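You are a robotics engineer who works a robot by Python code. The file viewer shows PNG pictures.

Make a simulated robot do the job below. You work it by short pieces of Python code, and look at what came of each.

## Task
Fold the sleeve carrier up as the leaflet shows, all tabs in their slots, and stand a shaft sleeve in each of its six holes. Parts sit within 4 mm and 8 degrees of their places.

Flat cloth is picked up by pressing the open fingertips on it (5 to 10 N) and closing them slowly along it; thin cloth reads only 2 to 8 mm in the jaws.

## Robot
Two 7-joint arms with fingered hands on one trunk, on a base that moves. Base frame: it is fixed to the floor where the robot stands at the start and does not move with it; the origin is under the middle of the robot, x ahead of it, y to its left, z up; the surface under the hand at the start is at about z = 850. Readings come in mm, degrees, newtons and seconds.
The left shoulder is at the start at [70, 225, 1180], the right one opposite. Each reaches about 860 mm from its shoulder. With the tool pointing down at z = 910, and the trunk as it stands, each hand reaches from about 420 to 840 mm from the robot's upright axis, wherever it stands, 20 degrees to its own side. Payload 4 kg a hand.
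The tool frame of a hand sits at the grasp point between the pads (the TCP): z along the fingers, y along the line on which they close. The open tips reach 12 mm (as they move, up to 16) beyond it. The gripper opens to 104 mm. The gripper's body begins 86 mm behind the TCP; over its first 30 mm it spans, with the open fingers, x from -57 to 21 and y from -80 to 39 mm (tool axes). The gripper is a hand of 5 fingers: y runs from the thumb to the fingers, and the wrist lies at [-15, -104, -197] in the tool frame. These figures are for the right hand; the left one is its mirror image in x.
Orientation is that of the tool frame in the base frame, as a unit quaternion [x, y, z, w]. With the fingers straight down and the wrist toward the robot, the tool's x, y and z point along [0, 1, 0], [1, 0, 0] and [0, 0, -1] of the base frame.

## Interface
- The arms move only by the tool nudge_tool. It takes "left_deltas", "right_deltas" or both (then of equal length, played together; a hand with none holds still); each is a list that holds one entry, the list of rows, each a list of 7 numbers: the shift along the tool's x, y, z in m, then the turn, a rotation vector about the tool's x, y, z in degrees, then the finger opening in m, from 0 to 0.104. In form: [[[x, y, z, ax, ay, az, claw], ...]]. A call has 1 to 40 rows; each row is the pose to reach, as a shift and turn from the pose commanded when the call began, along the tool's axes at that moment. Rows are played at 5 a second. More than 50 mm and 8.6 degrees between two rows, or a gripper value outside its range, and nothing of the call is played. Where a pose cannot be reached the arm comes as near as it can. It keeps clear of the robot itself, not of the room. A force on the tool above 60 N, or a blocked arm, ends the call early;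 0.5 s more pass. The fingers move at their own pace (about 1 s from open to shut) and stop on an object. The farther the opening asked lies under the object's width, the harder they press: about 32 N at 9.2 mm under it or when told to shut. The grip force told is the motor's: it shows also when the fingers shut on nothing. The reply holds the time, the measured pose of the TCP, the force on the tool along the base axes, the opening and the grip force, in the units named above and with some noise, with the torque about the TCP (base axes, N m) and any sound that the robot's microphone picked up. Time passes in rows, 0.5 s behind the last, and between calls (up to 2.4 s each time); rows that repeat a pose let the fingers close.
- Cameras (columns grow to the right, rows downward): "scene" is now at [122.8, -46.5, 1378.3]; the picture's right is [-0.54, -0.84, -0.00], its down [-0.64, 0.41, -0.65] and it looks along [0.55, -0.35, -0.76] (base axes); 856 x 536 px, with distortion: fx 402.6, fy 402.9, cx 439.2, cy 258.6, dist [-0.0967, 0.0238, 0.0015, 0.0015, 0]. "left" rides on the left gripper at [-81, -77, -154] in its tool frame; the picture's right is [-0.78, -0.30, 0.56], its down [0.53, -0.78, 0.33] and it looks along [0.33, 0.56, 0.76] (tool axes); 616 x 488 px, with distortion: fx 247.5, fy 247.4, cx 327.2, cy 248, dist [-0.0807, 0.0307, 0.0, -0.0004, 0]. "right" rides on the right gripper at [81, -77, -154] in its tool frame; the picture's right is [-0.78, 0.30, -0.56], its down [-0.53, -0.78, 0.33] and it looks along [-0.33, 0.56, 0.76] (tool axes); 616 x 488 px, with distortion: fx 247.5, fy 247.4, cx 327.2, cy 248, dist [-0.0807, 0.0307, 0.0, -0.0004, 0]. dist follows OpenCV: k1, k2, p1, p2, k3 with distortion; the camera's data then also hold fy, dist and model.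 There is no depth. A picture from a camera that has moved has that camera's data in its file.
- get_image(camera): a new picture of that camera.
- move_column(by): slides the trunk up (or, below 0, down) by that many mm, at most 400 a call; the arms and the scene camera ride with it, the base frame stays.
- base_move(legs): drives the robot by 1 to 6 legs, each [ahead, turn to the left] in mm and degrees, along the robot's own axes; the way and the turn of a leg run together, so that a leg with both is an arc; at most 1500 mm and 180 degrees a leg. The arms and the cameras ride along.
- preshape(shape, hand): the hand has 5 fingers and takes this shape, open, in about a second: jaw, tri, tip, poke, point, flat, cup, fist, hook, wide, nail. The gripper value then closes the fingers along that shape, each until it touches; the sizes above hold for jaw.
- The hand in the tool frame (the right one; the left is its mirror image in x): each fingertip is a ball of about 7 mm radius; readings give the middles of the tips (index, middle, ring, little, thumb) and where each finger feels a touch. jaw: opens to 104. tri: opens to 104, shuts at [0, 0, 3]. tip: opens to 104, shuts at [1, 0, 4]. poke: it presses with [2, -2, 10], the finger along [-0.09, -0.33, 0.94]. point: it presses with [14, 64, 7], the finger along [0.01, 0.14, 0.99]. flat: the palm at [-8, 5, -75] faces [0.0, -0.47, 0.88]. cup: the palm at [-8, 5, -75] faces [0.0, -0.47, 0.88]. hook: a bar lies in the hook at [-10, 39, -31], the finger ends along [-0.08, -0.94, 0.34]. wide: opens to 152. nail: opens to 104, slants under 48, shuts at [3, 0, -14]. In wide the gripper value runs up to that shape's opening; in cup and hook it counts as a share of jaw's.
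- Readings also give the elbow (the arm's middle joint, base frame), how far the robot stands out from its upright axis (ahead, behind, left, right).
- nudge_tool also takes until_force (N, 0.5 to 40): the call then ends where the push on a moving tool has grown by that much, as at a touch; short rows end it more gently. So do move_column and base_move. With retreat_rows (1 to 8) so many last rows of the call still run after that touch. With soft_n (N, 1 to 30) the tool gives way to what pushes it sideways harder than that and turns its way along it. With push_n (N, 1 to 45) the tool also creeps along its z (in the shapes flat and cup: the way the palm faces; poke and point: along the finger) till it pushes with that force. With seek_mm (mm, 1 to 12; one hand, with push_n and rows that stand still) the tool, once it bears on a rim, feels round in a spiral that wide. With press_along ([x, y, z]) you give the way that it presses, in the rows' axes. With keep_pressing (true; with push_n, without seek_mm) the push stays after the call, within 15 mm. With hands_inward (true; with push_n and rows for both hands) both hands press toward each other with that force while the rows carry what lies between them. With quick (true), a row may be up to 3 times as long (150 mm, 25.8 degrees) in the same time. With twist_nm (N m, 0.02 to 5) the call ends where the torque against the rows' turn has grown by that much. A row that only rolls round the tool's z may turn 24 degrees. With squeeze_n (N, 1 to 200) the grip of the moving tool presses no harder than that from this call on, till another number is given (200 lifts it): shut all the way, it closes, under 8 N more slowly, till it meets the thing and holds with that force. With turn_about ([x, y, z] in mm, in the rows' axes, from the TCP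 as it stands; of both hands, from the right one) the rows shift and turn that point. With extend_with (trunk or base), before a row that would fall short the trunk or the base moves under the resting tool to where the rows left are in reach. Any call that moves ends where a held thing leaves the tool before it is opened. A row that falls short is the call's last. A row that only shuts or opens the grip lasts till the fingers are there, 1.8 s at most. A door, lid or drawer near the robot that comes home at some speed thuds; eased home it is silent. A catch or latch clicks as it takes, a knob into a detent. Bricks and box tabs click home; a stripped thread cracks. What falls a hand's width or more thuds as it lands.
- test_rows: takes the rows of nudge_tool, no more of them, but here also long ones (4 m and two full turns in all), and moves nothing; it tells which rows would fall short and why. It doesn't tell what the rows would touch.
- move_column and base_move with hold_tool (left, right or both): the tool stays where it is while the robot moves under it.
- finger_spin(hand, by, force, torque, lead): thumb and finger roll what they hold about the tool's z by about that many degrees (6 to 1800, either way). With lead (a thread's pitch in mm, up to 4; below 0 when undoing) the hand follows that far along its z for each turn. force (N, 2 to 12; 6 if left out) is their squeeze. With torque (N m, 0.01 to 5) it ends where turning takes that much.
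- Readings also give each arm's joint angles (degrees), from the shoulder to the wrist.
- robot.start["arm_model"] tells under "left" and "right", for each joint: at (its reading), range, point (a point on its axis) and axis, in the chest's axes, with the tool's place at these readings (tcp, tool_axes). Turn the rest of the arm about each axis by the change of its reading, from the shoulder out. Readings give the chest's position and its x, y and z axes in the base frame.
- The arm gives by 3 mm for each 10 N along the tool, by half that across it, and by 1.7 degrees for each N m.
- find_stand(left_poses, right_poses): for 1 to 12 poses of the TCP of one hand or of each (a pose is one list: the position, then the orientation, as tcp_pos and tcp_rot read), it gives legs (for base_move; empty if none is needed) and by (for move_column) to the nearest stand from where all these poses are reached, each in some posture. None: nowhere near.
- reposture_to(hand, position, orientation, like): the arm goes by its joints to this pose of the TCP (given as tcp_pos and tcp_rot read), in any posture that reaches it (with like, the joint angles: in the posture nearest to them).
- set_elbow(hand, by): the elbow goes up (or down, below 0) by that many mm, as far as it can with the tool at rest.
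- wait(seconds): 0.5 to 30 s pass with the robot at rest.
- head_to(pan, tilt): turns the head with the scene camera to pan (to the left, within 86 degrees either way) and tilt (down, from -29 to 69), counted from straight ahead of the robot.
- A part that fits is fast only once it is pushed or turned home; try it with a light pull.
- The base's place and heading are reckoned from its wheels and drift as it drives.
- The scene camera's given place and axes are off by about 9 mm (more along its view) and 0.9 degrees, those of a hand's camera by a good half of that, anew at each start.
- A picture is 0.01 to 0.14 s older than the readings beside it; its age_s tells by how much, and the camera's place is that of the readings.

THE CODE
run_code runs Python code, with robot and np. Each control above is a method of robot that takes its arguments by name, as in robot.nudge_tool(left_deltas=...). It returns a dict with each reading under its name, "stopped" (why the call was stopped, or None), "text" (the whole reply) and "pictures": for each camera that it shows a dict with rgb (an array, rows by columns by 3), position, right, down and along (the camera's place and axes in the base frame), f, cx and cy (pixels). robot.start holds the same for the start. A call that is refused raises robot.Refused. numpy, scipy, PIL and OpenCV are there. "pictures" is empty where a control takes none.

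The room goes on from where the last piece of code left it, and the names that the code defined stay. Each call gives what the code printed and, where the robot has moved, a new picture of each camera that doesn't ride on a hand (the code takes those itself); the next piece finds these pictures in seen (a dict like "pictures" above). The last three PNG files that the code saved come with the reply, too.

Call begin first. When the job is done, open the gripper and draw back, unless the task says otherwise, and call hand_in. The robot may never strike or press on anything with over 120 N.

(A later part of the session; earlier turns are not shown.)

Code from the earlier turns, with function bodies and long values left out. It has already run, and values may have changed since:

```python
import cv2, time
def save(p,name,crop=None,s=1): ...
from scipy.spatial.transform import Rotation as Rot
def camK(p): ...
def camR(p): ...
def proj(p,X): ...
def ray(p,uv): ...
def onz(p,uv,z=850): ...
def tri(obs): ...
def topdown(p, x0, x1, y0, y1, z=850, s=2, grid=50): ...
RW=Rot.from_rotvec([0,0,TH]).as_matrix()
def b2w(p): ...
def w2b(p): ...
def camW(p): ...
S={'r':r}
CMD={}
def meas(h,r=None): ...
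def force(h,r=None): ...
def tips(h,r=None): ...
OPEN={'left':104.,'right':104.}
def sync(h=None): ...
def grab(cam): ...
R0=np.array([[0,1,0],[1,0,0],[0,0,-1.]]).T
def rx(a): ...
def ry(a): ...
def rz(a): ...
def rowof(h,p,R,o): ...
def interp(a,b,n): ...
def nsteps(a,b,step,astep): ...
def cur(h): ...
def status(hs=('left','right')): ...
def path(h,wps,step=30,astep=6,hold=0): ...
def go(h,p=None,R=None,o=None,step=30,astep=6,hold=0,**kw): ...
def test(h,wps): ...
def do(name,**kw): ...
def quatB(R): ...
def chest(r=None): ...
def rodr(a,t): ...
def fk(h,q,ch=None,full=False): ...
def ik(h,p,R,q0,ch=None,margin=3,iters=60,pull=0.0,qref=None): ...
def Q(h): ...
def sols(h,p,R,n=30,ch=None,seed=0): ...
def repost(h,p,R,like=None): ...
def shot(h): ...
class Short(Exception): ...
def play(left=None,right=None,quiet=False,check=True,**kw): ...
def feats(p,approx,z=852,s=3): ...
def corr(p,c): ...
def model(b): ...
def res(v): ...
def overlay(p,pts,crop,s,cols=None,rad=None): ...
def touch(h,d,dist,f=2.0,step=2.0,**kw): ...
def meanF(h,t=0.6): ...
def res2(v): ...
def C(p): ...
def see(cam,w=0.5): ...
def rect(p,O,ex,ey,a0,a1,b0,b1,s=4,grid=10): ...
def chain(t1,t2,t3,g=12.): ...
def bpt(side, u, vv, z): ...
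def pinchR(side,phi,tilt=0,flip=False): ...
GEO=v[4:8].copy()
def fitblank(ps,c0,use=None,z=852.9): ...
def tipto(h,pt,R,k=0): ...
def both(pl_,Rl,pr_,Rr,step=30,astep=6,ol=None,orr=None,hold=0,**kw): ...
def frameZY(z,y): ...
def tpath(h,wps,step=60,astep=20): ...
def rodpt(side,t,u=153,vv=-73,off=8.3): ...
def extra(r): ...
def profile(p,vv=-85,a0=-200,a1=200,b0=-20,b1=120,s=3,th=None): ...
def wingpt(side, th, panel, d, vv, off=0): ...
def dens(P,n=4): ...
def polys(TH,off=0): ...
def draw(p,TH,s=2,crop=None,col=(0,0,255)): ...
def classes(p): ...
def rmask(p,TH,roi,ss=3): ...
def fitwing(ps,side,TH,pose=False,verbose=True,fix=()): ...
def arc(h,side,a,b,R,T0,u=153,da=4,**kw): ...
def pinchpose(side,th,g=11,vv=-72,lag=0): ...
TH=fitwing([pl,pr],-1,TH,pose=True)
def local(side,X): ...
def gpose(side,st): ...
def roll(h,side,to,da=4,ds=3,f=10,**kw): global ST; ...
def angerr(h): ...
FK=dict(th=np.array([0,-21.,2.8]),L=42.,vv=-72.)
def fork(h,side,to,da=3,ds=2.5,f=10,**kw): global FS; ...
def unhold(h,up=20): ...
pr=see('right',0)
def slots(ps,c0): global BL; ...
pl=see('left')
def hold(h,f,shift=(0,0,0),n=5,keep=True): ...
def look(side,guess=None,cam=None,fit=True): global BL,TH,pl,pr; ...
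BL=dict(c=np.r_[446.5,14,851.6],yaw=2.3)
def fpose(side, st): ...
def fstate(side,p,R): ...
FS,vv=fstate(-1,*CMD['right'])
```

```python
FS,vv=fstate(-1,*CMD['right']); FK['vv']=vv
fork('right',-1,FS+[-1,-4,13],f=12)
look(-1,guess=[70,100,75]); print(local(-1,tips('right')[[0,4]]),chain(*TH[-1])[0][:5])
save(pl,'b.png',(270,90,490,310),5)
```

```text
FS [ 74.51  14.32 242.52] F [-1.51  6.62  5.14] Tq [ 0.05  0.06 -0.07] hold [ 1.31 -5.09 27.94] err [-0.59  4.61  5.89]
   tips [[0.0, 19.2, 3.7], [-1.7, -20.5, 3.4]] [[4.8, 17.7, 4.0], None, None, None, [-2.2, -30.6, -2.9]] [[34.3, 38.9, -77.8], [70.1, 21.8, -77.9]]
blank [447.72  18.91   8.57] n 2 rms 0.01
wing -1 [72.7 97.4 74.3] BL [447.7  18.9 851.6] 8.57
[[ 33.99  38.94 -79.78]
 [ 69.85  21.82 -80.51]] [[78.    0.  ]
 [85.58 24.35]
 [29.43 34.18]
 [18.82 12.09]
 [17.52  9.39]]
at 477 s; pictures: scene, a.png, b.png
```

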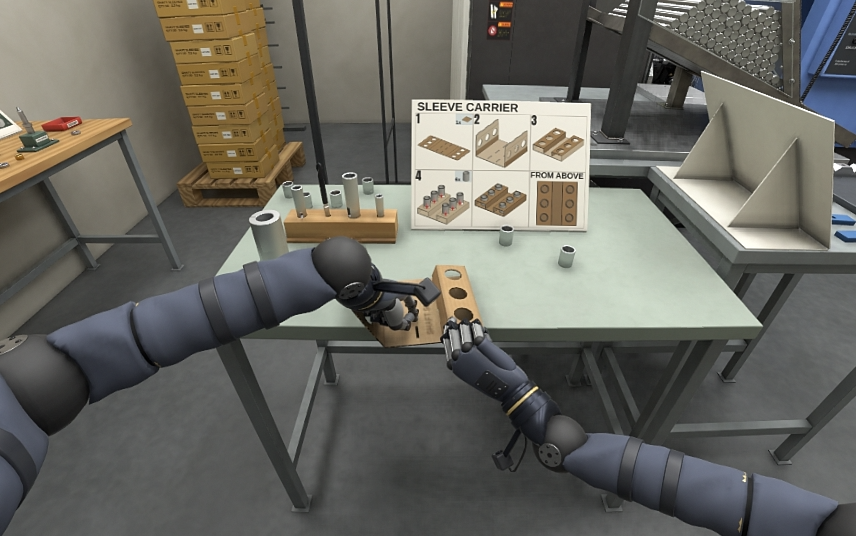

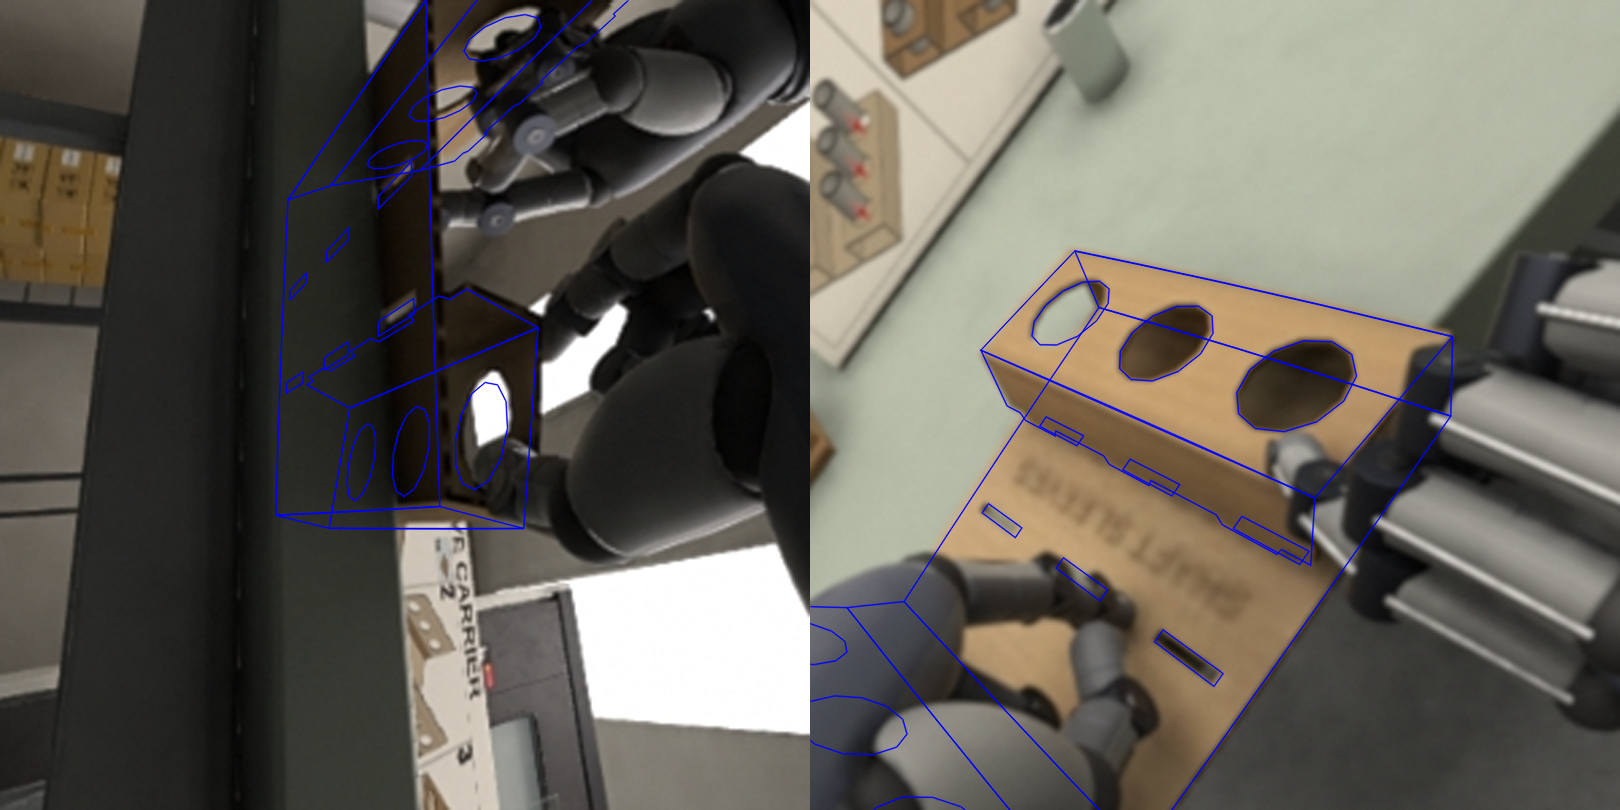

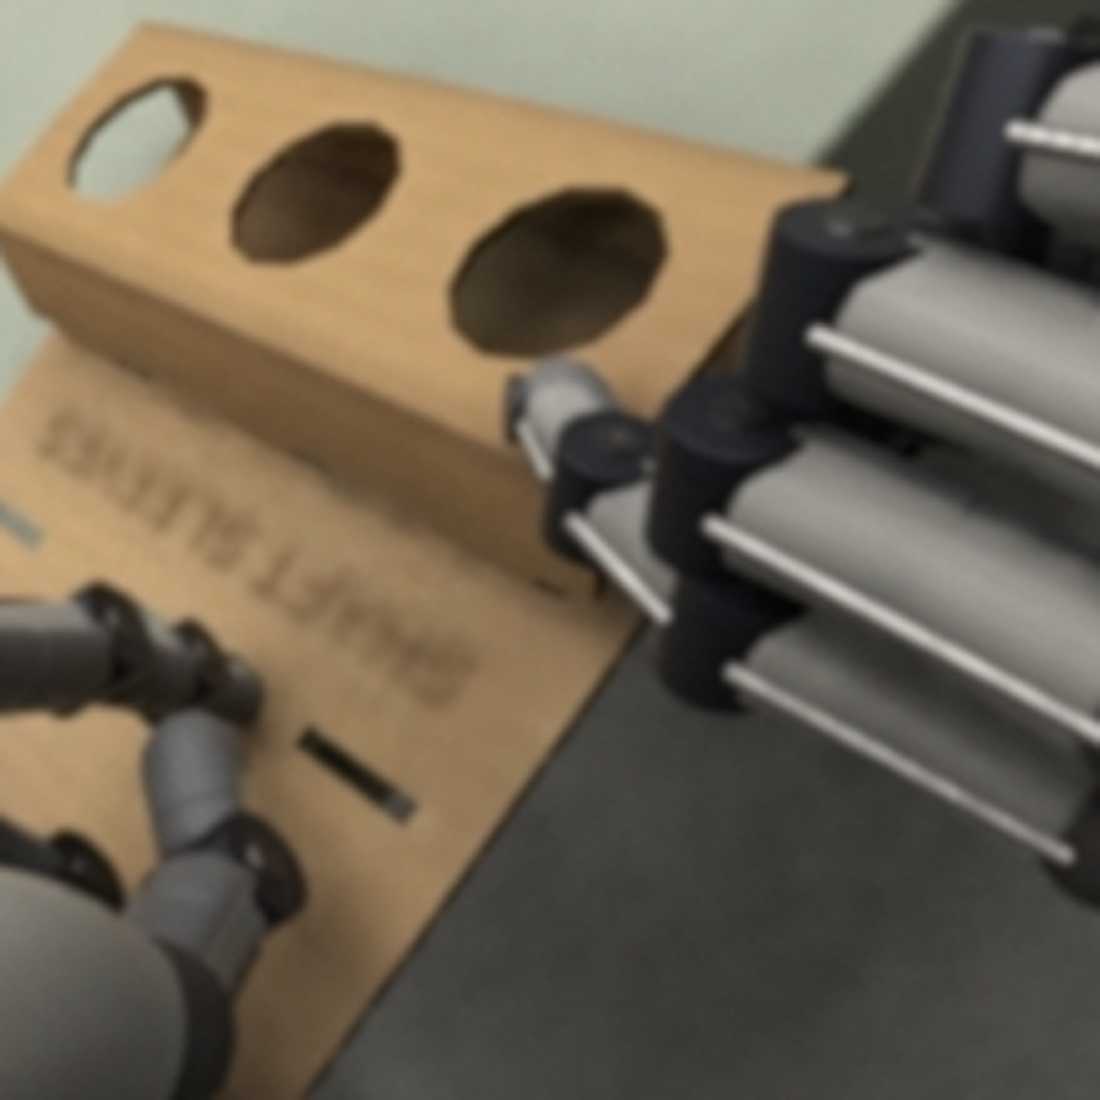

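```python
BL=dict(c=np.r_[447.0,18.5,851.6],yaw=8.4)
FS,vv=fstate(-1,*CMD['right']); FK['vv']=vv; print(FS,vv)
p_,R_=CMD['right']; go('right',p_+R_[:,2]*5,R_,step=1.5,until_force=8,quiet=True)
FS,vv=fstate(-1,*CMD['right']); FK['vv']=vv
r=fork('right',-1,FS+[0,-2.5,8],f=10,da=2)
print(r['text'].split('\n')[-3:])
look(-1,guess=[70,107,75]); print(local(-1,tips('right')[[0,4]]),chain(*TH[-1])[0][:5])
save(pl,'b.png',(270,90,490,310),5)
```

```text
[ 74.15  14.32 242.52] -80.2970571956756
FS [ 74.22  11.82 250.52] F [-3.02  3.13  8.23] Tq [ 0.3   0.04 -0.1 ] hold [ 1.32 -4.06 27.72] err [-2.    2.67  5.68]
   tips [[0.1, 21.4, 3.2], [1.1, -20.7, 3.1]] [[3.7, 20.1, 2.6], None, None, None, [-1.2, -29.8, -1.4]] [[31.4, 31.8, -76.5], [70.5, 16.4, -76.6]]
['chest position: [-382.2, -157.4, 1145.1]', 'chest axes: [[0.9743, -0.2253, 0.0049], [0.2253, 0.9743, 0.0004], [-0.0049, 0.0007, 1.0]]', 'head pan, tilt: [0.0, 35.9]']
few slots
wing -1 [86.1 88.2 62.5] BL [447.   18.5 851.6] 8.4
[[ 31.37  31.81 -76.5 ]
 [ 70.55  16.36 -76.56]] [[78.    0.  ]
 [79.73 25.44]
 [23.01 31.11]
 [ 9.61 10.61]
 [ 7.96  8.1 ]]
at 481 s; pictures: scene, a.png, b.png
```

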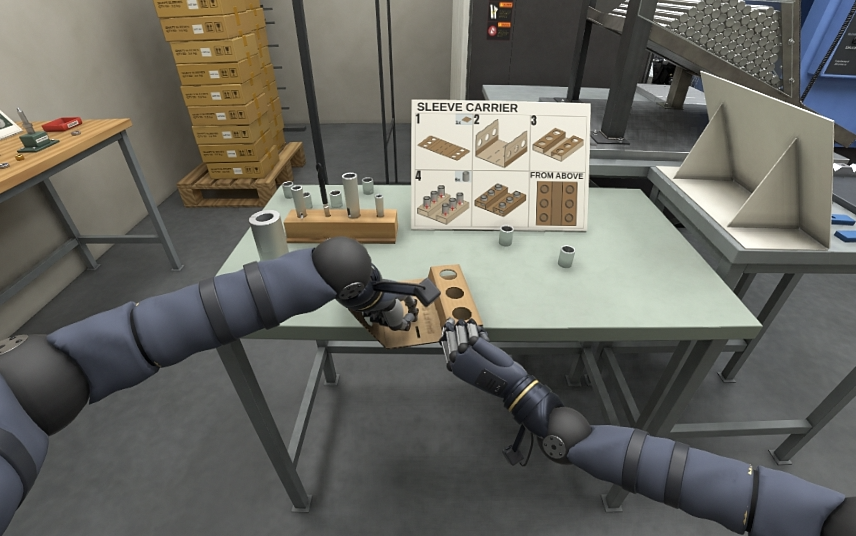

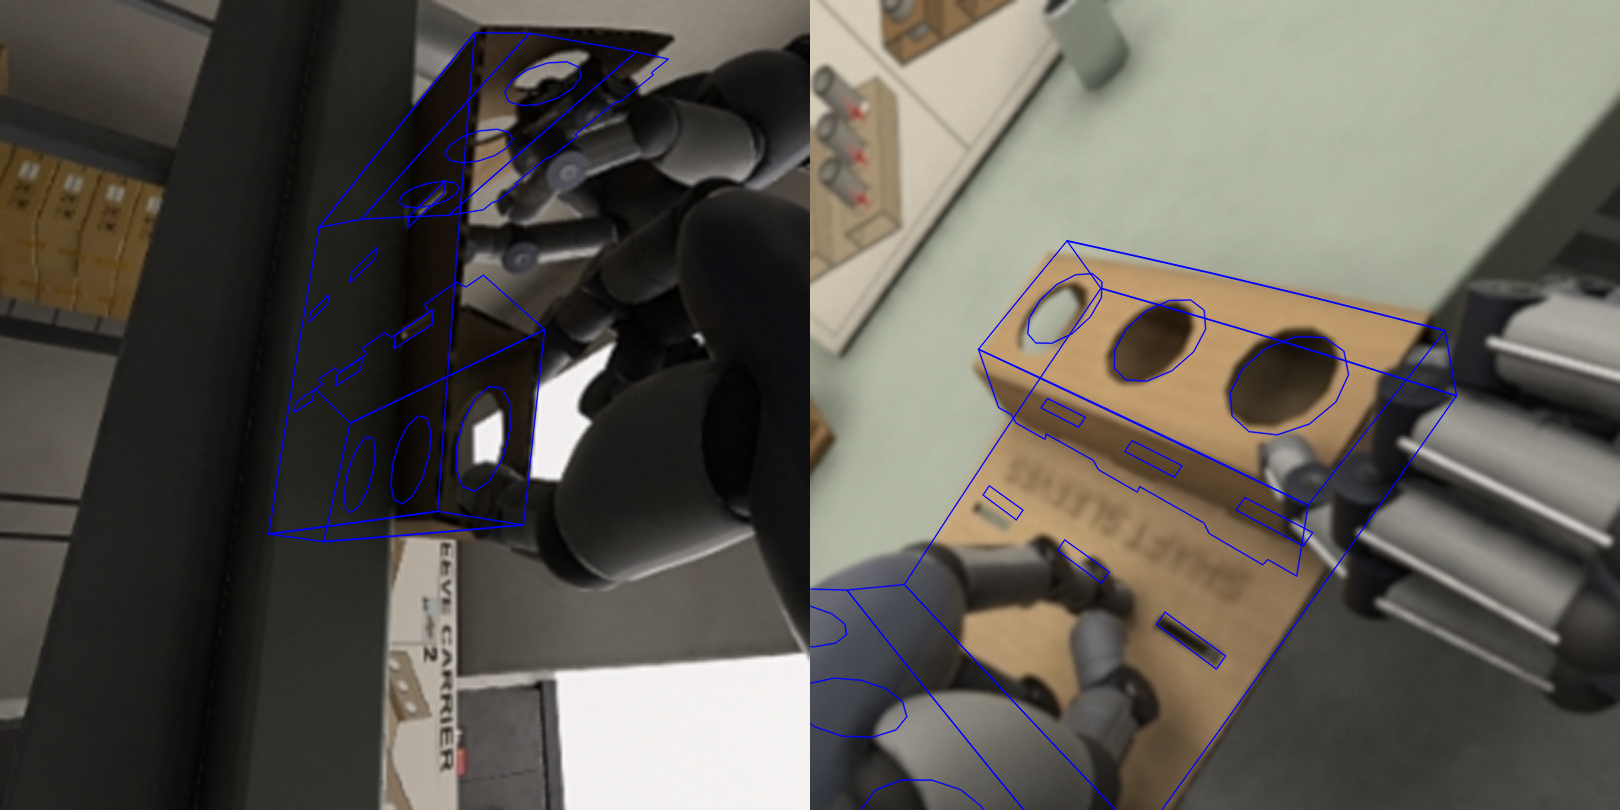

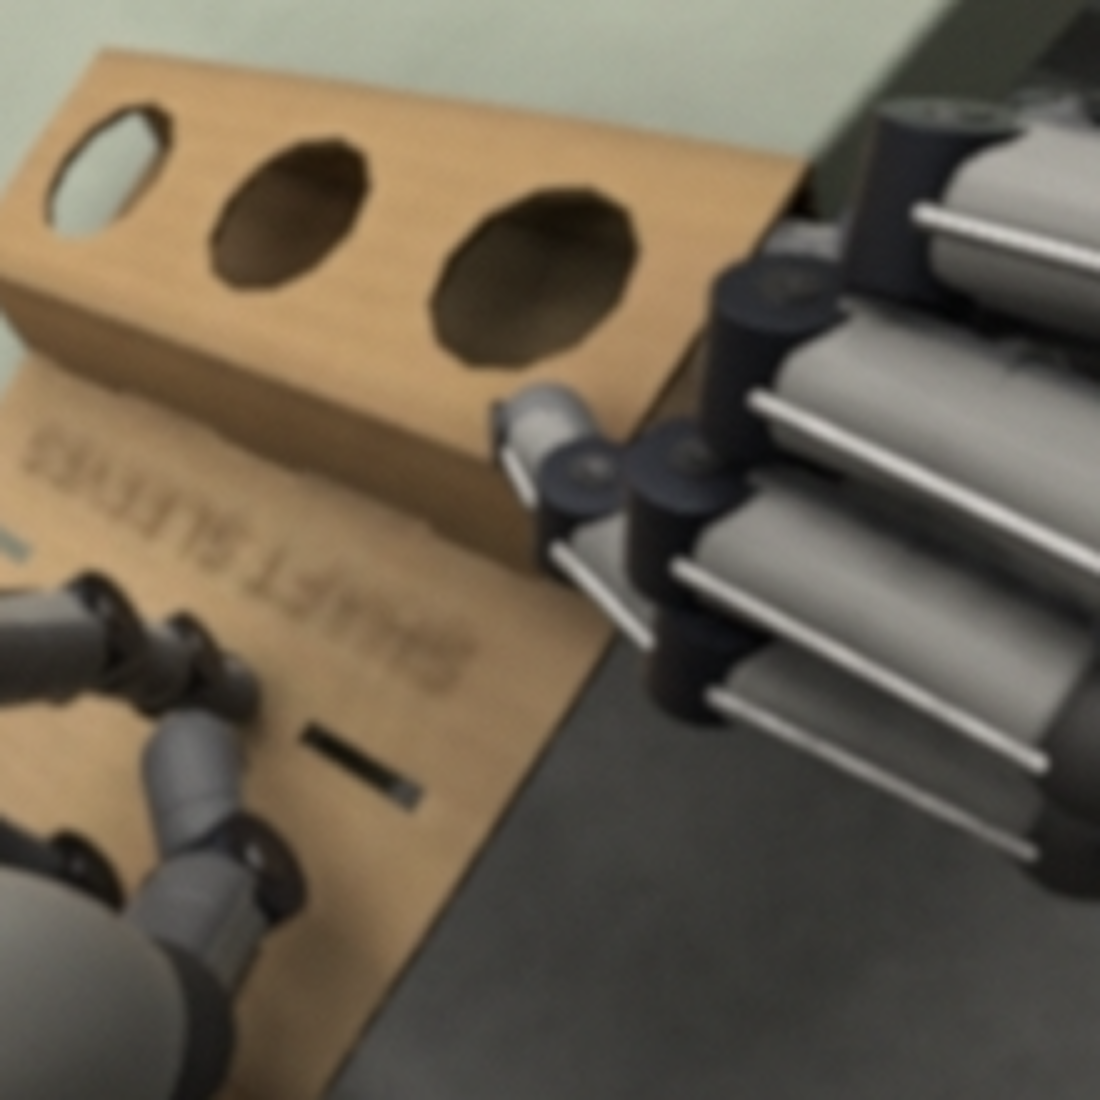

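```python
def rotBL(piv,d):
    global BL
    c=BL['c'].copy(); c[:2]=piv[:2]+(rz(d)@np.r_[c[:2]-piv[:2],0])[:2]; BL=dict(c=c,yaw=BL['yaw']+d)
rotBL(tips('left')[0],4.0); print(BL)
TH=fitwing([pl],-1,{-1:[72,105,73],1:[60,4,0]},pose=True)
print(local(-1,tips('right')[[0,4]]),chain(*TH[-1])[0][:5])
save(draw(pl,TH,5,(270,90,490,310)),'b.png'); 
a=pr['rgb'].astype(float); a=np.clip((a/255)**0.5*300,0,255).astype(np.uint8); q=dict(pr,rgb=a)
save(np.hstack([draw(q,TH,4,(200,230,400,430)),cv2.resize(a[230:430,200:400],None,fx=4,fy=4,interpolation=cv2.INTER_CUBIC)]),'a.png')
```

```text
{'c': array([448.26,  21.09, 851.6 ]), 'yaw': 12.4}
wing -1 [80.6 96.9 72.5] BL [447.1  21.9 851.6] 11.98
[[ 29.84  31.81 -79.16]
 [ 68.93  16.36 -81.67]] [[78.    0.  ]
 [82.18 25.16]
 [25.23 27.65]
 [16.86  4.63]
 [15.83  1.81]]
at 481 s; pictures: b.png, a.png
```

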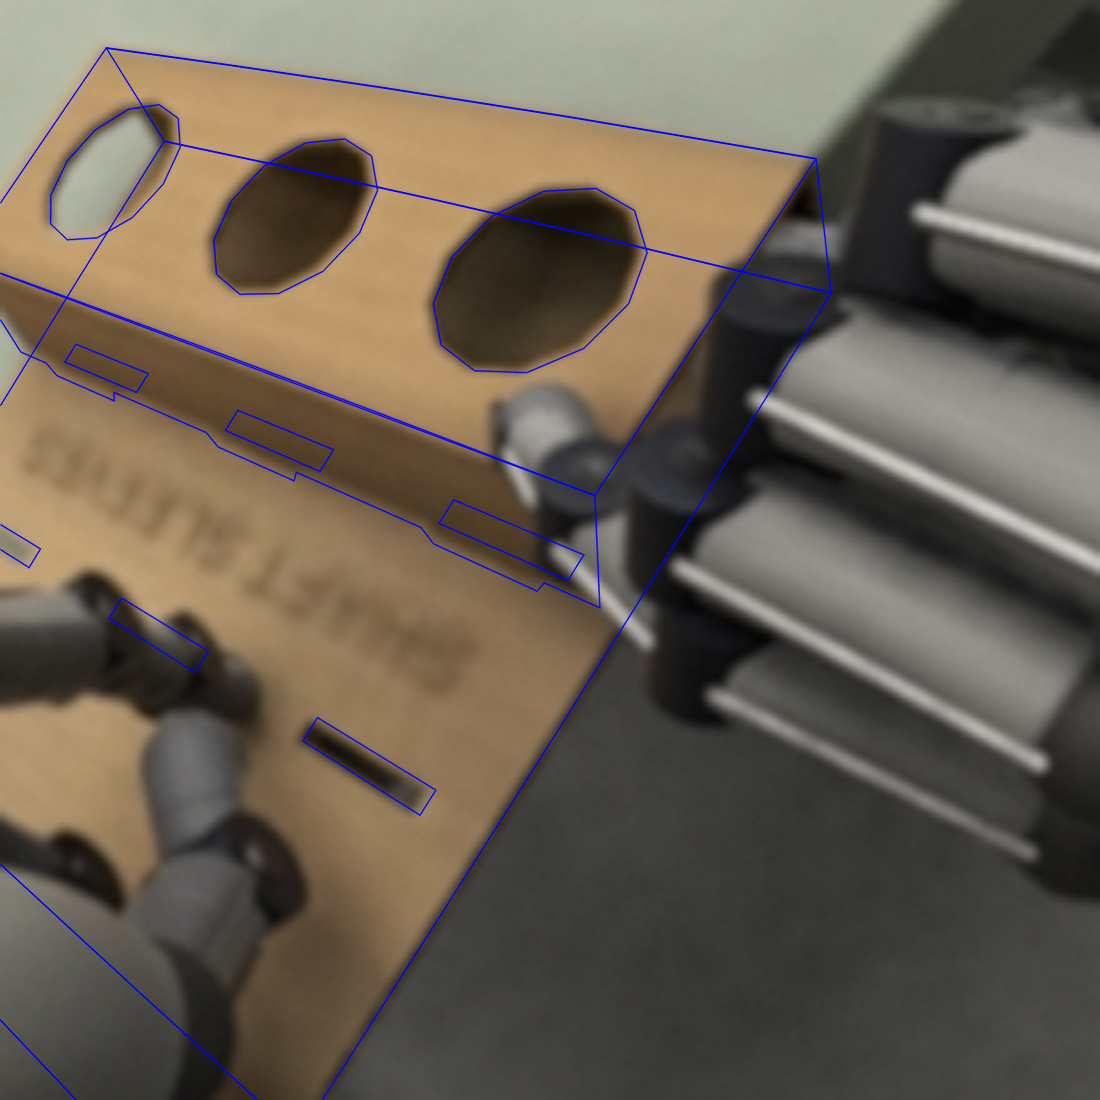

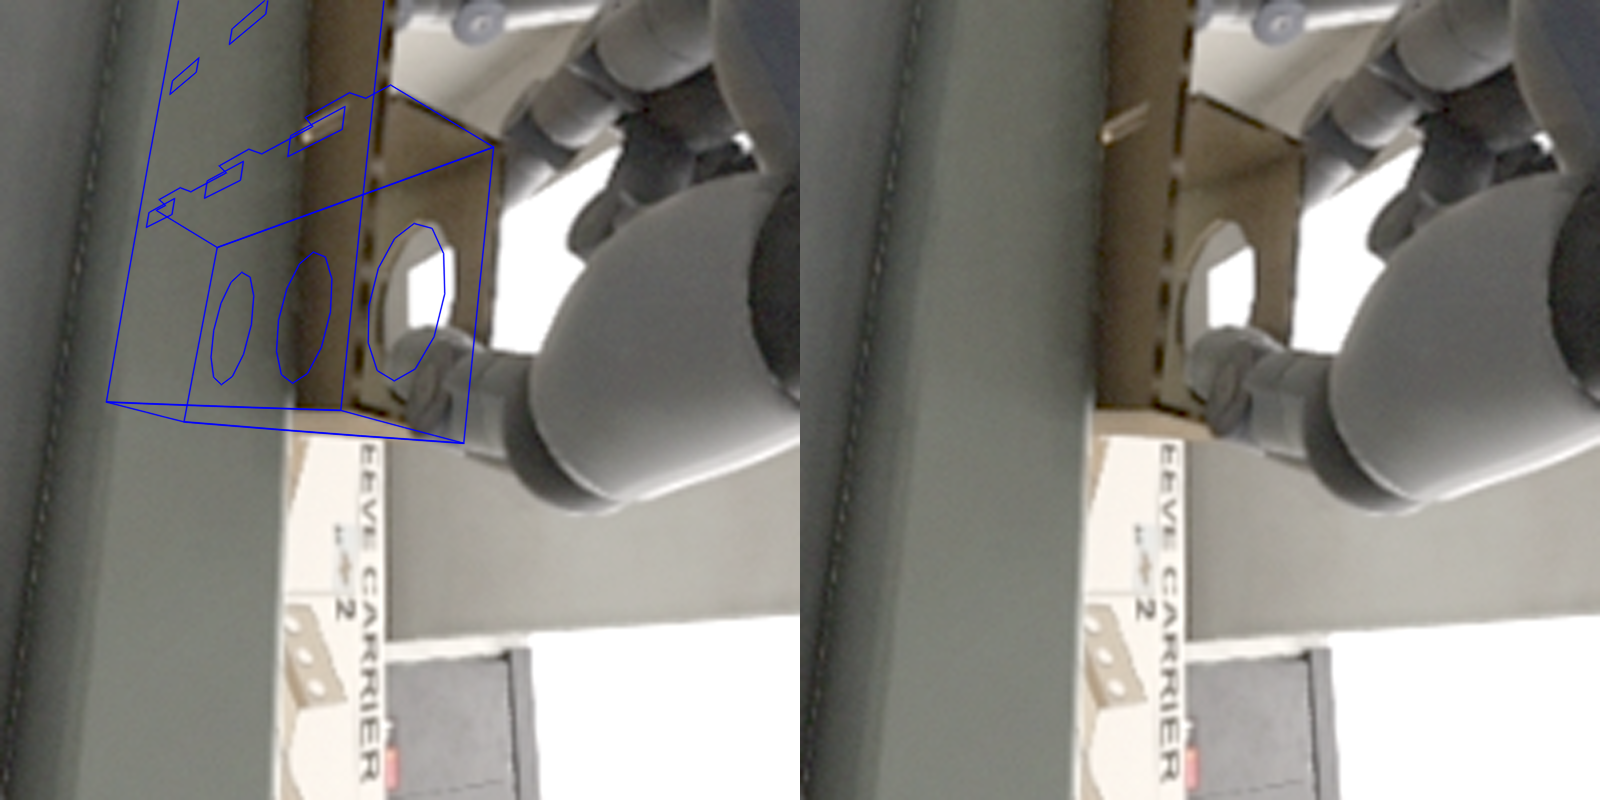

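```python
FS,vv=fstate(-1,*CMD['right']); FK['vv']=vv; print(FS,vv)
fork('right',-1,[69,17,238],f=10)
fork('right',-1,[63,18,222],f=10)
p_,R_=CMD['right']; go('right',p_-R_[:,2]*45,R_,step=4,until_force=4,quiet=True); do('wait',seconds=0.5); print(meas('right')[0]-CMD['right'][0]); sync('right')
p_,R_=CMD['right']; go('right',p_+[-20,-40,40],frameZY(R_[:,2],(0,0,1)),quiet=True)
do('wait',seconds=0.5)
pl=see('left',0); pr=see('right',0)
TH=fitwing([pl],-1,{-1:[90,72,74],1:[60,4,0]},pose=True)
TH=fitwing([pl,pr],-1,TH)
save(np.hstack([draw(pl,TH,3.5,(270,70,490,290)),draw(pr,TH,3.5,(120,170,340,390))]),'a.png')
```

```text
[ 72.68  11.82 250.48] -80.63929463963065
FS [ 69.  17. 238.] F [-1.84  1.39  1.2 ] Tq [-0.    0.01 -0.03] hold [-0.29 -3.36 29.22] err [-1.69  0.51  2.17]
   tips [[-0.4, 21.2, 5.1], [0.4, -20.4, 3.0]] [[4.3, 18.8, 4.1], None, None, None, [-3.7, -28.7, -1.7]] [[32.6, 41.9, -79.9], [67.4, 19.1, -82.0]]
FS [ 63.  18. 222.] F [ 0.17 -0.04  0.21] Tq [ 0.01 -0.02  0.02] hold [-1.35 -2.29 29.15] err [ 2.86  0.61 -0.21]
   tips [[0.3, 19.9, 3.6], [0.4, -20.4, 3.0]] None [[35.4, 48.0, -77.0], [62.3, 18.0, -77.5]]
[ 2.85  1.06 -1.71]
wing -1 [91.5 70.9 80. ] BL [446.8  21.6 851.6] 11.81
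wing -1 [91.5 71.2 80.2] BL [446.8  21.6 851.6] 11.81
at 493 s; pictures: scene, a.png
```

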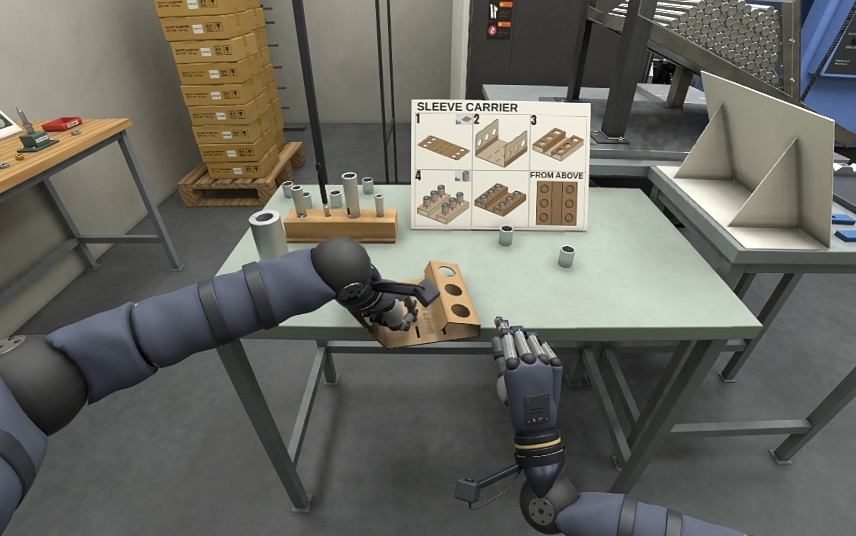

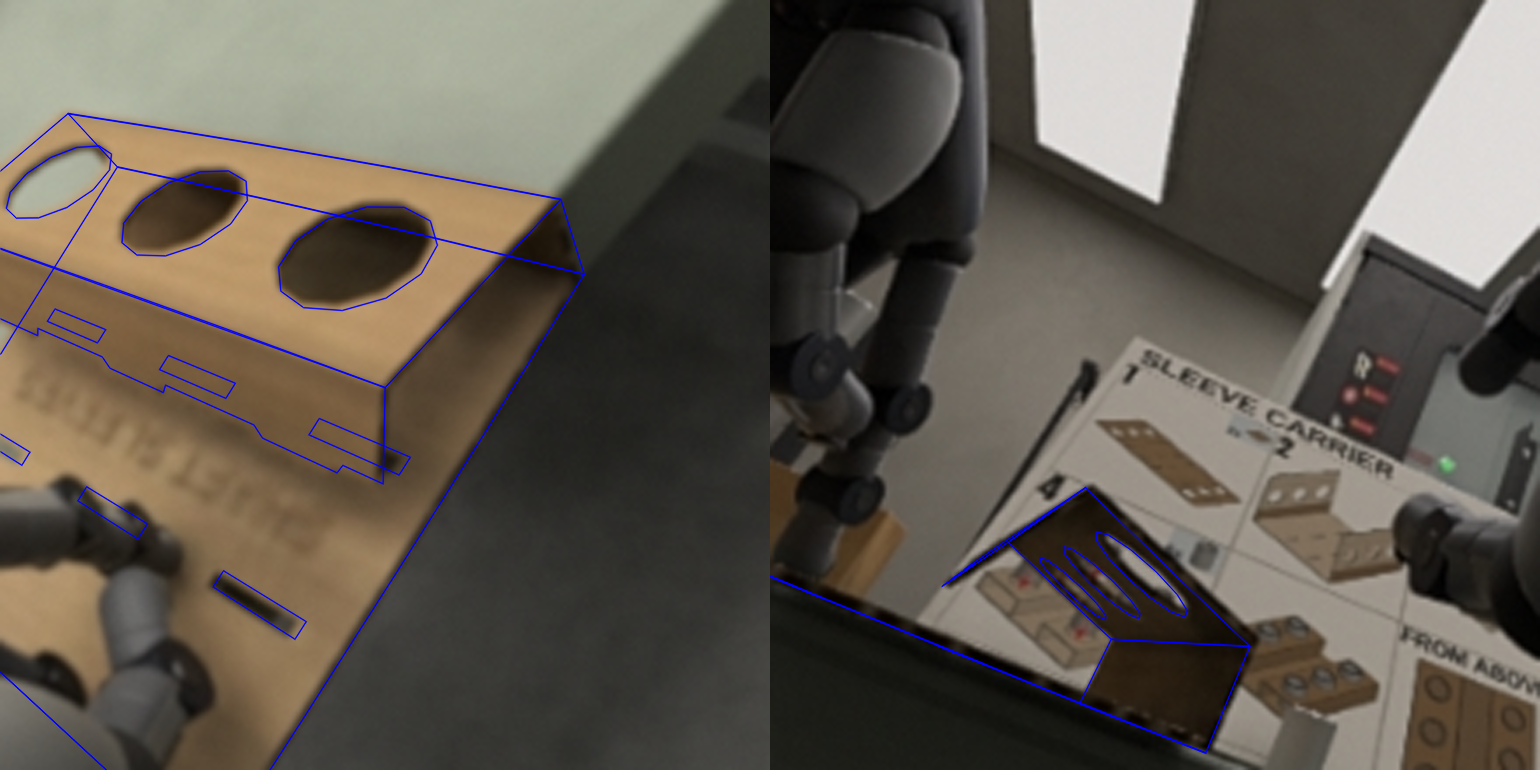

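```python
go('right',(300,-220,980),rz(30)@ry(-25)@R0,quiet=True)
do('preshape',shape='point',hand='right'); OPEN['right']=0
RI=rz(62)@ry(-5)@R0
go('right',(330,-170,980),RI,hold=2,quiet=True)
TI=np.array(S['r']['right_fingertips']); print(TI[[0,4]],(TI[4]-TI[0])@RI.T@rz(BL['yaw']))
def ipose(side,u,z,vv,R,T0): return bpt(side,u,vv,z)-R@T0
for vv in(0,15,30):
    print(vv,tpath('right',[(ipose(-1,5,90,vv,RI,TI[0]),RI),(ipose(-1,5,32,vv,RI,TI[0]),RI),(ipose(-1,10,12,vv,RI,TI[0]),RI),(ipose(-1,16,6,vv,RI,TI[0]),RI)]))
```

```text
[[ 13.   62.8  -0.2]
 [ 18.1  31.5 -25.9]] [-25.31 -22.41  22.87]
0 every row is in reach
15 every row is in reach
30 every row is in reach
at 500 s; pictures: scene
```

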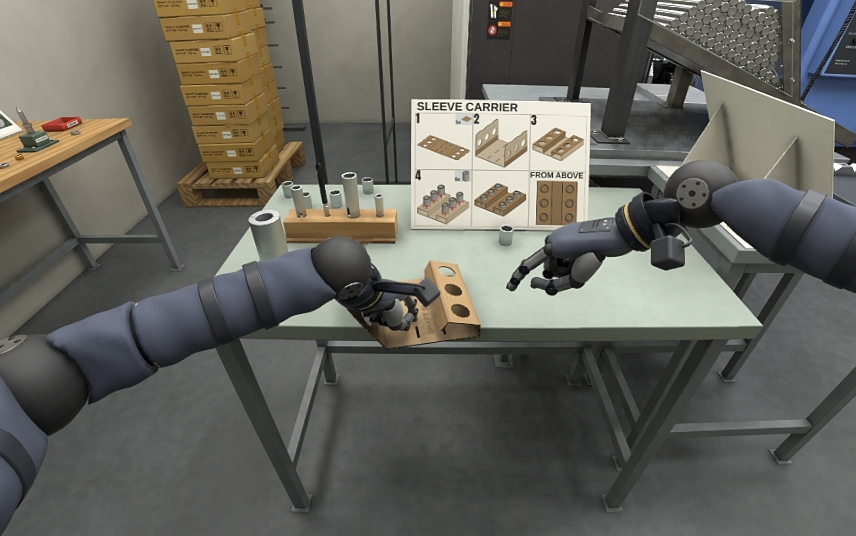

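```python
RI=rz(60)@ry(7)@R0
def ballpt(th,g,off=8.2):
    P,phi=chain(*th,g); a=np.radians(phi); return P[5]+off*np.array([np.sin(a),-np.cos(a)])
b0=ballpt([91.5,71,80],14); print(b0,ballpt([89,84,87],14),ballpt([89,89,90],15))
VV=8
print(tpath('right',[(ipose(-1,3,90,VV,RI,TI[0]),RI),(ipose(-1,5,32,VV,RI,TI[0]),RI),(ipose(-1,16,8,VV,RI,TI[0]),RI)]))
go('right',ipose(-1,5,100,VV,RI,TI[0]),RI,quiet=True,hold=1); do('wait',seconds=0.5); print(meas('right')[0]-CMD['right'][0])
def igo(h,side,u,z,step=1.5,f=6,R=None,T0=None):
    R=RI if R is None else R; T0=TI[0] if T0 is None else T0
    r=go(h,ipose(side,u,z,VV,R,T0),R,step=step,until_force=f,quiet=True)
    F=meanF(h,0.8); o='left' if h=='right' else 'right'
    print('cmd',(u,z),'tip',local(side,tips(h)[0]).round(1),'F',F,'hold',np.array(S['r'][o+'_mean force'])@RW,S['r'].get(h+'_touch'))
    return r
igo('right',-1,b0[0]-2,b0[1]+4,step=8,f=3)
igo('right',-1,11,24)
igo('right',-1,12,15)
pl=see('left',0); pr=see('right',0)
TH=fitwing([pl],-1,{-1:[90,84,87],1:[60,4,0]}); print(chain(*TH[-1])[0][:5])
save(np.hstack([cv2.resize(pl['rgb'][90:310,270:490],None,fx=3.6,fy=3.6,interpolation=cv2.INTER_CUBIC),draw(pl,TH,3.6,(270,90,490,310))]),'a.png'); save(draw(pr,TH,2),'b.png')
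```

```text
[ 9.23 34.  ] [11.36 20.08] [12.76 12.78]
every row is in reach
[1.69 0.34 0.55]
cmd (np.float64(7.232652208148403), np.float64(37.999679322652476)) tip [[ 7.1 37.3  9.2]] F [-0.44  0.12 -0.13] hold [-0.58 -3.19 28.08] None
cmd (11, 24) tip [[ 9.6 24.5  8.9]] F [0.06 0.68 0.19] hold [-0.61 -3.03 28.23] [[10.6, 58.9, 2.1], None, None, None, None]
cmd (12, 15) tip [[10.7 14.4  8.1]] F [-0.14  0.81  0.23] hold [-0.23 -3.06 28.14] [[10.1, 58.5, 1.1], None, None, None, None]
wing -1 [94.4 76.7 94.2] BL [446.8  21.6 851.6] 11.81
[[78.    0.  ]
 [76.06 25.43]
 [19.75 34.27]
 [17.74  9.85]
 [17.49  6.86]]
at 512 s; pictures: scene, a.png, b.png
```

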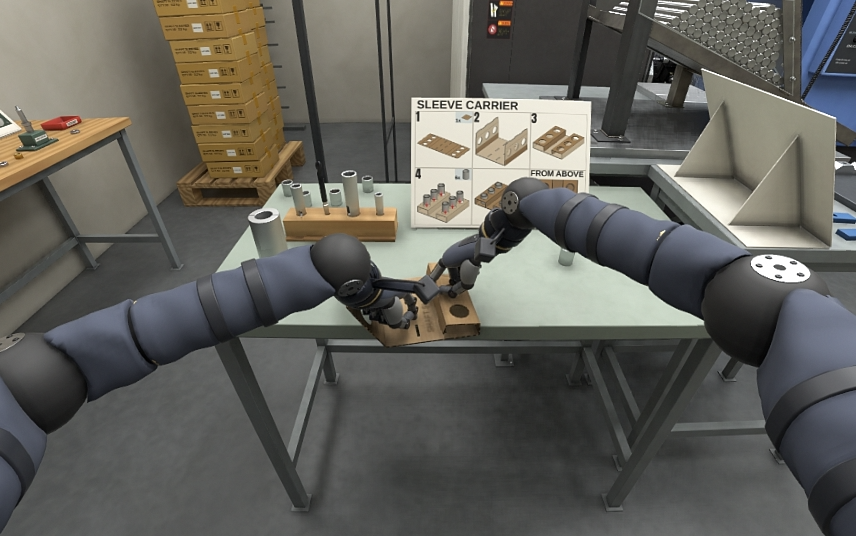

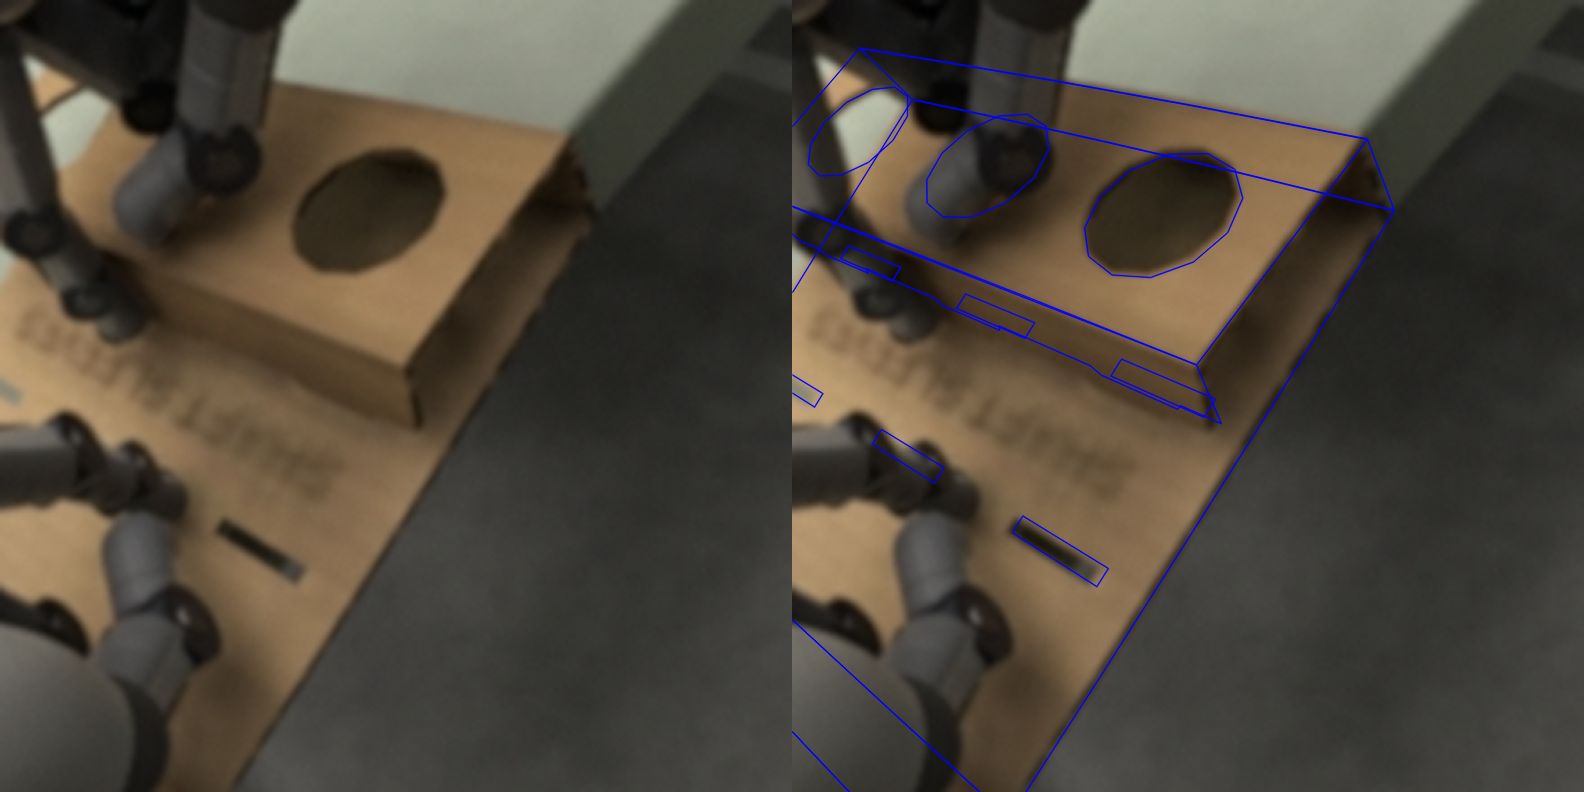

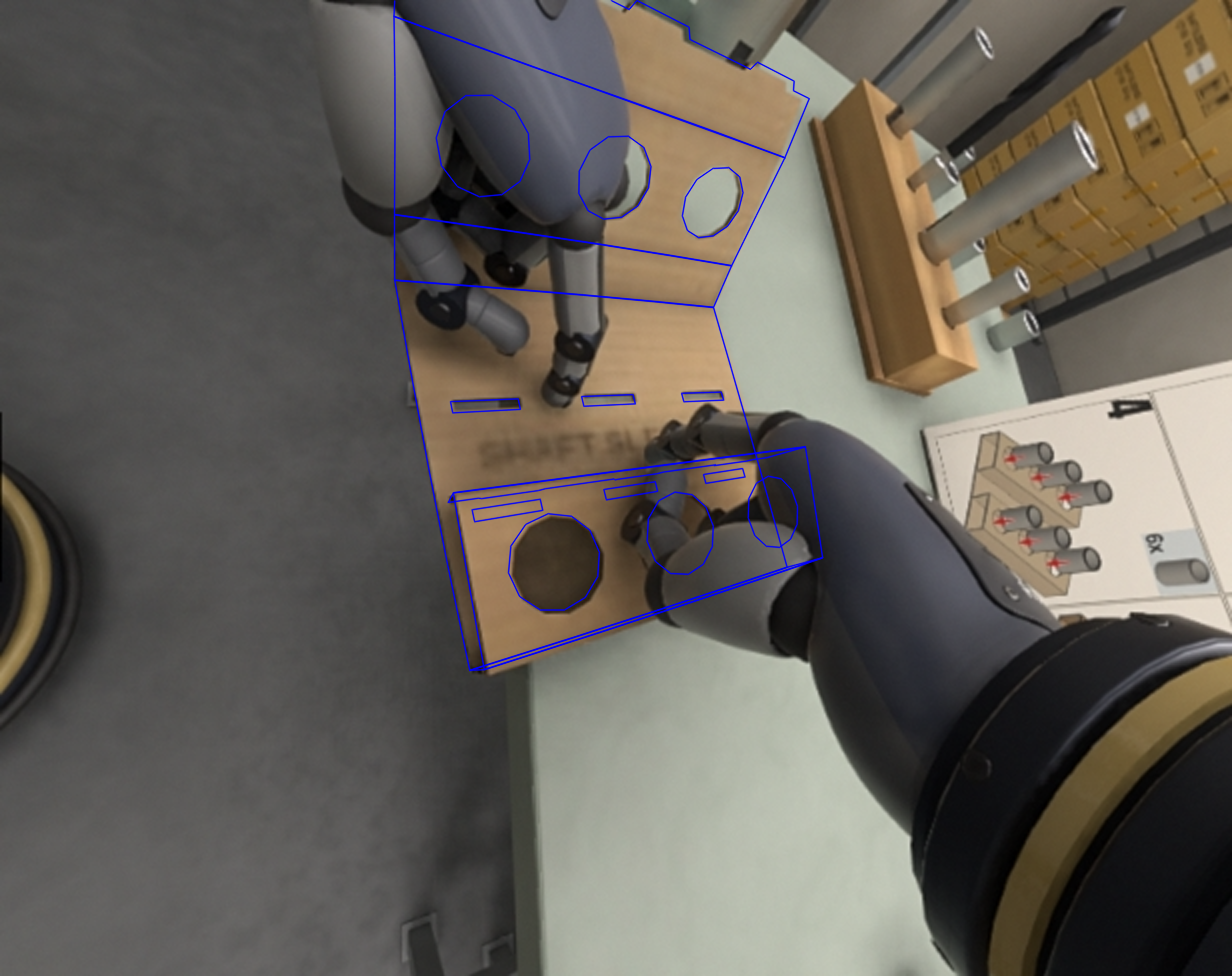

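```python
RI=rz(60)@ry(-3)@R0
igo('right',-1,12,14,step=1)
igo('right',-1,12,10,step=1); print(local(-1,tips('right')[4]))
def peek():
    global pl,pr
    pl=see('left',0); pr=see('right',0)
    a=np.clip((pl['rgb'][130:250,290:430]/255.)**0.75*290,0,255).astype(np.uint8)
    return cv2.resize(a,None,fx=5,fy=5,interpolation=cv2.INTER_CUBIC)
i1=peek()
igo('right',-1,14,9.5,step=0.7); i2=peek()
save(np.hstack([i1,i2]),'a.png')
```

```text
cmd (12, 14) tip [[11.3 13.   8.3]] F [-0.14  1.6   1.35] hold [-0.85 -2.87 27.86] [[9.0, 54.5, -16.9], None, None, None, [16.5, 9.0, -19.1]]
cmd (12, 10) tip [[10.9 12.   7.6]] F [-1.42  0.8   4.18] hold [-0.06 -2.8  27.11] [[9.0, 55.0, -15.1], None, None, None, [16.7, 8.7, -19.2]]
[[ 32.31  37.11 -17.78]]
cmd (14, 9.5) tip [[11.8 11.2  7.1]] F [-0.92  2.17  4.62] hold [-0.   -3.09 27.48] [[9.6, 56.1, -14.7], None, None, None, [15.8, 9.0, -19.6]]
at 519 s; pictures: scene, a.png
```

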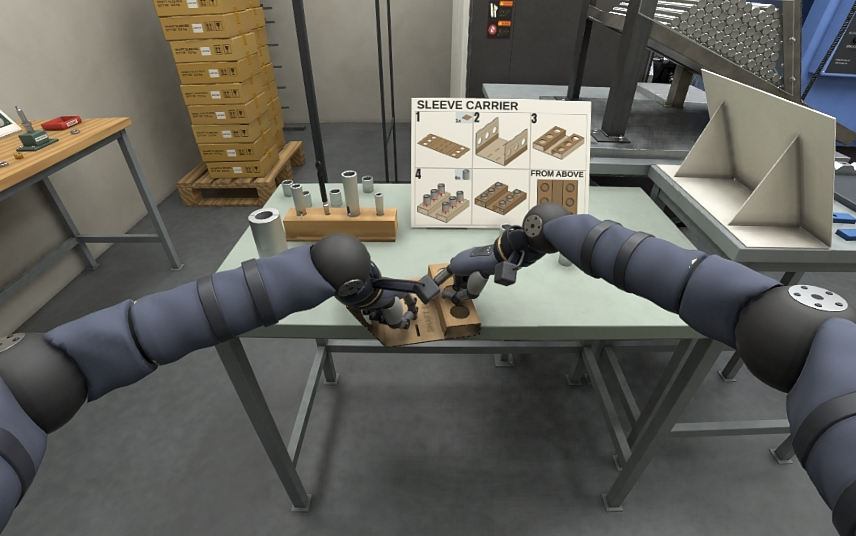

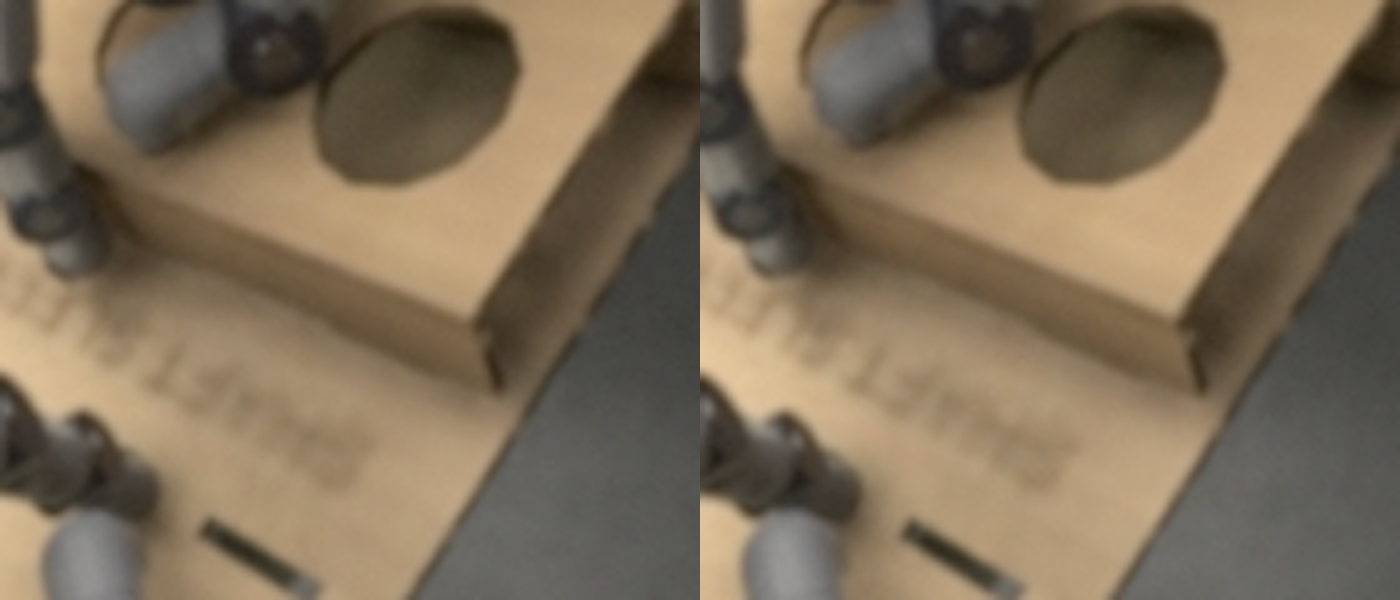

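```python
ims_=[]
for u in (16,18,20):
    r=igo('right',-1,u,10.5,step=0.6); ims_.append(peek())
    if 'click' in r['text'] or 'sound' in r['text']: print(r['text']); break
save(np.hstack([cv2.resize(i,None,fx=.75,fy=.75) for i in ims_]),'a.png')
```

```text
cmd (16, 10.5) tip [[14.7 14.7  7. ]] F [-0.44  2.88  3.2 ] hold [ 0.85 -3.44 27.51] [[9.4, 55.7, -13.1], None, None, None, [15.9, 8.8, -19.2]]
cmd (18, 10.5) tip [[14.1 11.3  6.7]] F [-0.77  2.58  3.67] hold [ 0.49 -4.05 27.53] [[10.3, 55.8, -14.8], None, None, None, [15.4, 8.5, -19.0]]
cmd (20, 10.5) tip [[15.3 12.6  8.8]] F [-0.87  5.24  2.3 ] hold [ 0.27 -3.68 27.67] [[11.0, 56.4, -13.6], None, None, None, [16.6, 8.8, -18.8]]
time: 524.6
left_tcp_pos: [226.9, -226.7, 863.4]
left_tcp_rot: [0.861, 0.507, -0.03, -0.03]
left_contact_force: [-1.6, -3.6, 27.4]
left_still pressing with: 28
left_ft_torque: [-1.22, -1.44, -0.23]
left_gripper_width: 0.0
left_grip_force: 0.1
left_shape: point
left_fingertips: [[-14.0, 62.1, 1.0], [10.2, -7.7, -57.5], [24.7, -9.4, -62.7], [37.0, -10.5, -66.6], [-17.1, 30.6, -27.4]]
left_touch: [[-11.3, 67.7, 4.6], -, -, -, -]
left_joint angles: [72.5, 29.1, -78.2, 90.6, 52.8, -69.5, 47.3]
left_elbow: [53.5, 121.9, 1056.6]
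right_tcp_pos: [280.0, -366.0, 860.5]
right_tcp_rot: [0.365, 0.93, 0.028, 0.008]
right_contact_force: [1.0, 4.7, 1.7]
right_ft_torque: [-0.05, 0.02, 0.13]
right_gripper_width: 0.2
right_grip_force: 0.1
right_shape: point
right_fingertips: [[12.3, 62.8, 1.0], [-9.3, -6.0, -56.2], [-25.4, -9.0, -62.8], [-37.3, -10.3, -67.4], [18.4, 30.5, -28.0]]
right_touch: [[10.0, 56.1, -15.0], -, -, -, [16.3, 8.7, -19.3]]
right_joint angles: [82.7, 20.4, -94.1, 54.9, 111.3, -45.8, -36.1]
right_elbow: [-76.8, -560.0, 1098.9]
right joints allow a turn about the tool's z of: [20.0, -30.0]
trunk travel left (down, up): [-636.0, 304.0]
robot x, y, heading: [-374.2, -158.4, -12.9]
stands out: [749.0, 270.0, 441.0, 391.0]
chest position: [-380.5, -158.7, 1141.0]
chest axes: [[0.9743, -0.2251, 0.0041], [0.2251, 0.9743, 0.0], [-0.004, 0.0009, 1.0]]
head pan, tilt: [0.0, 35.9]
heard: click, click, click
at 525 s; pictures: scene, a.png
```

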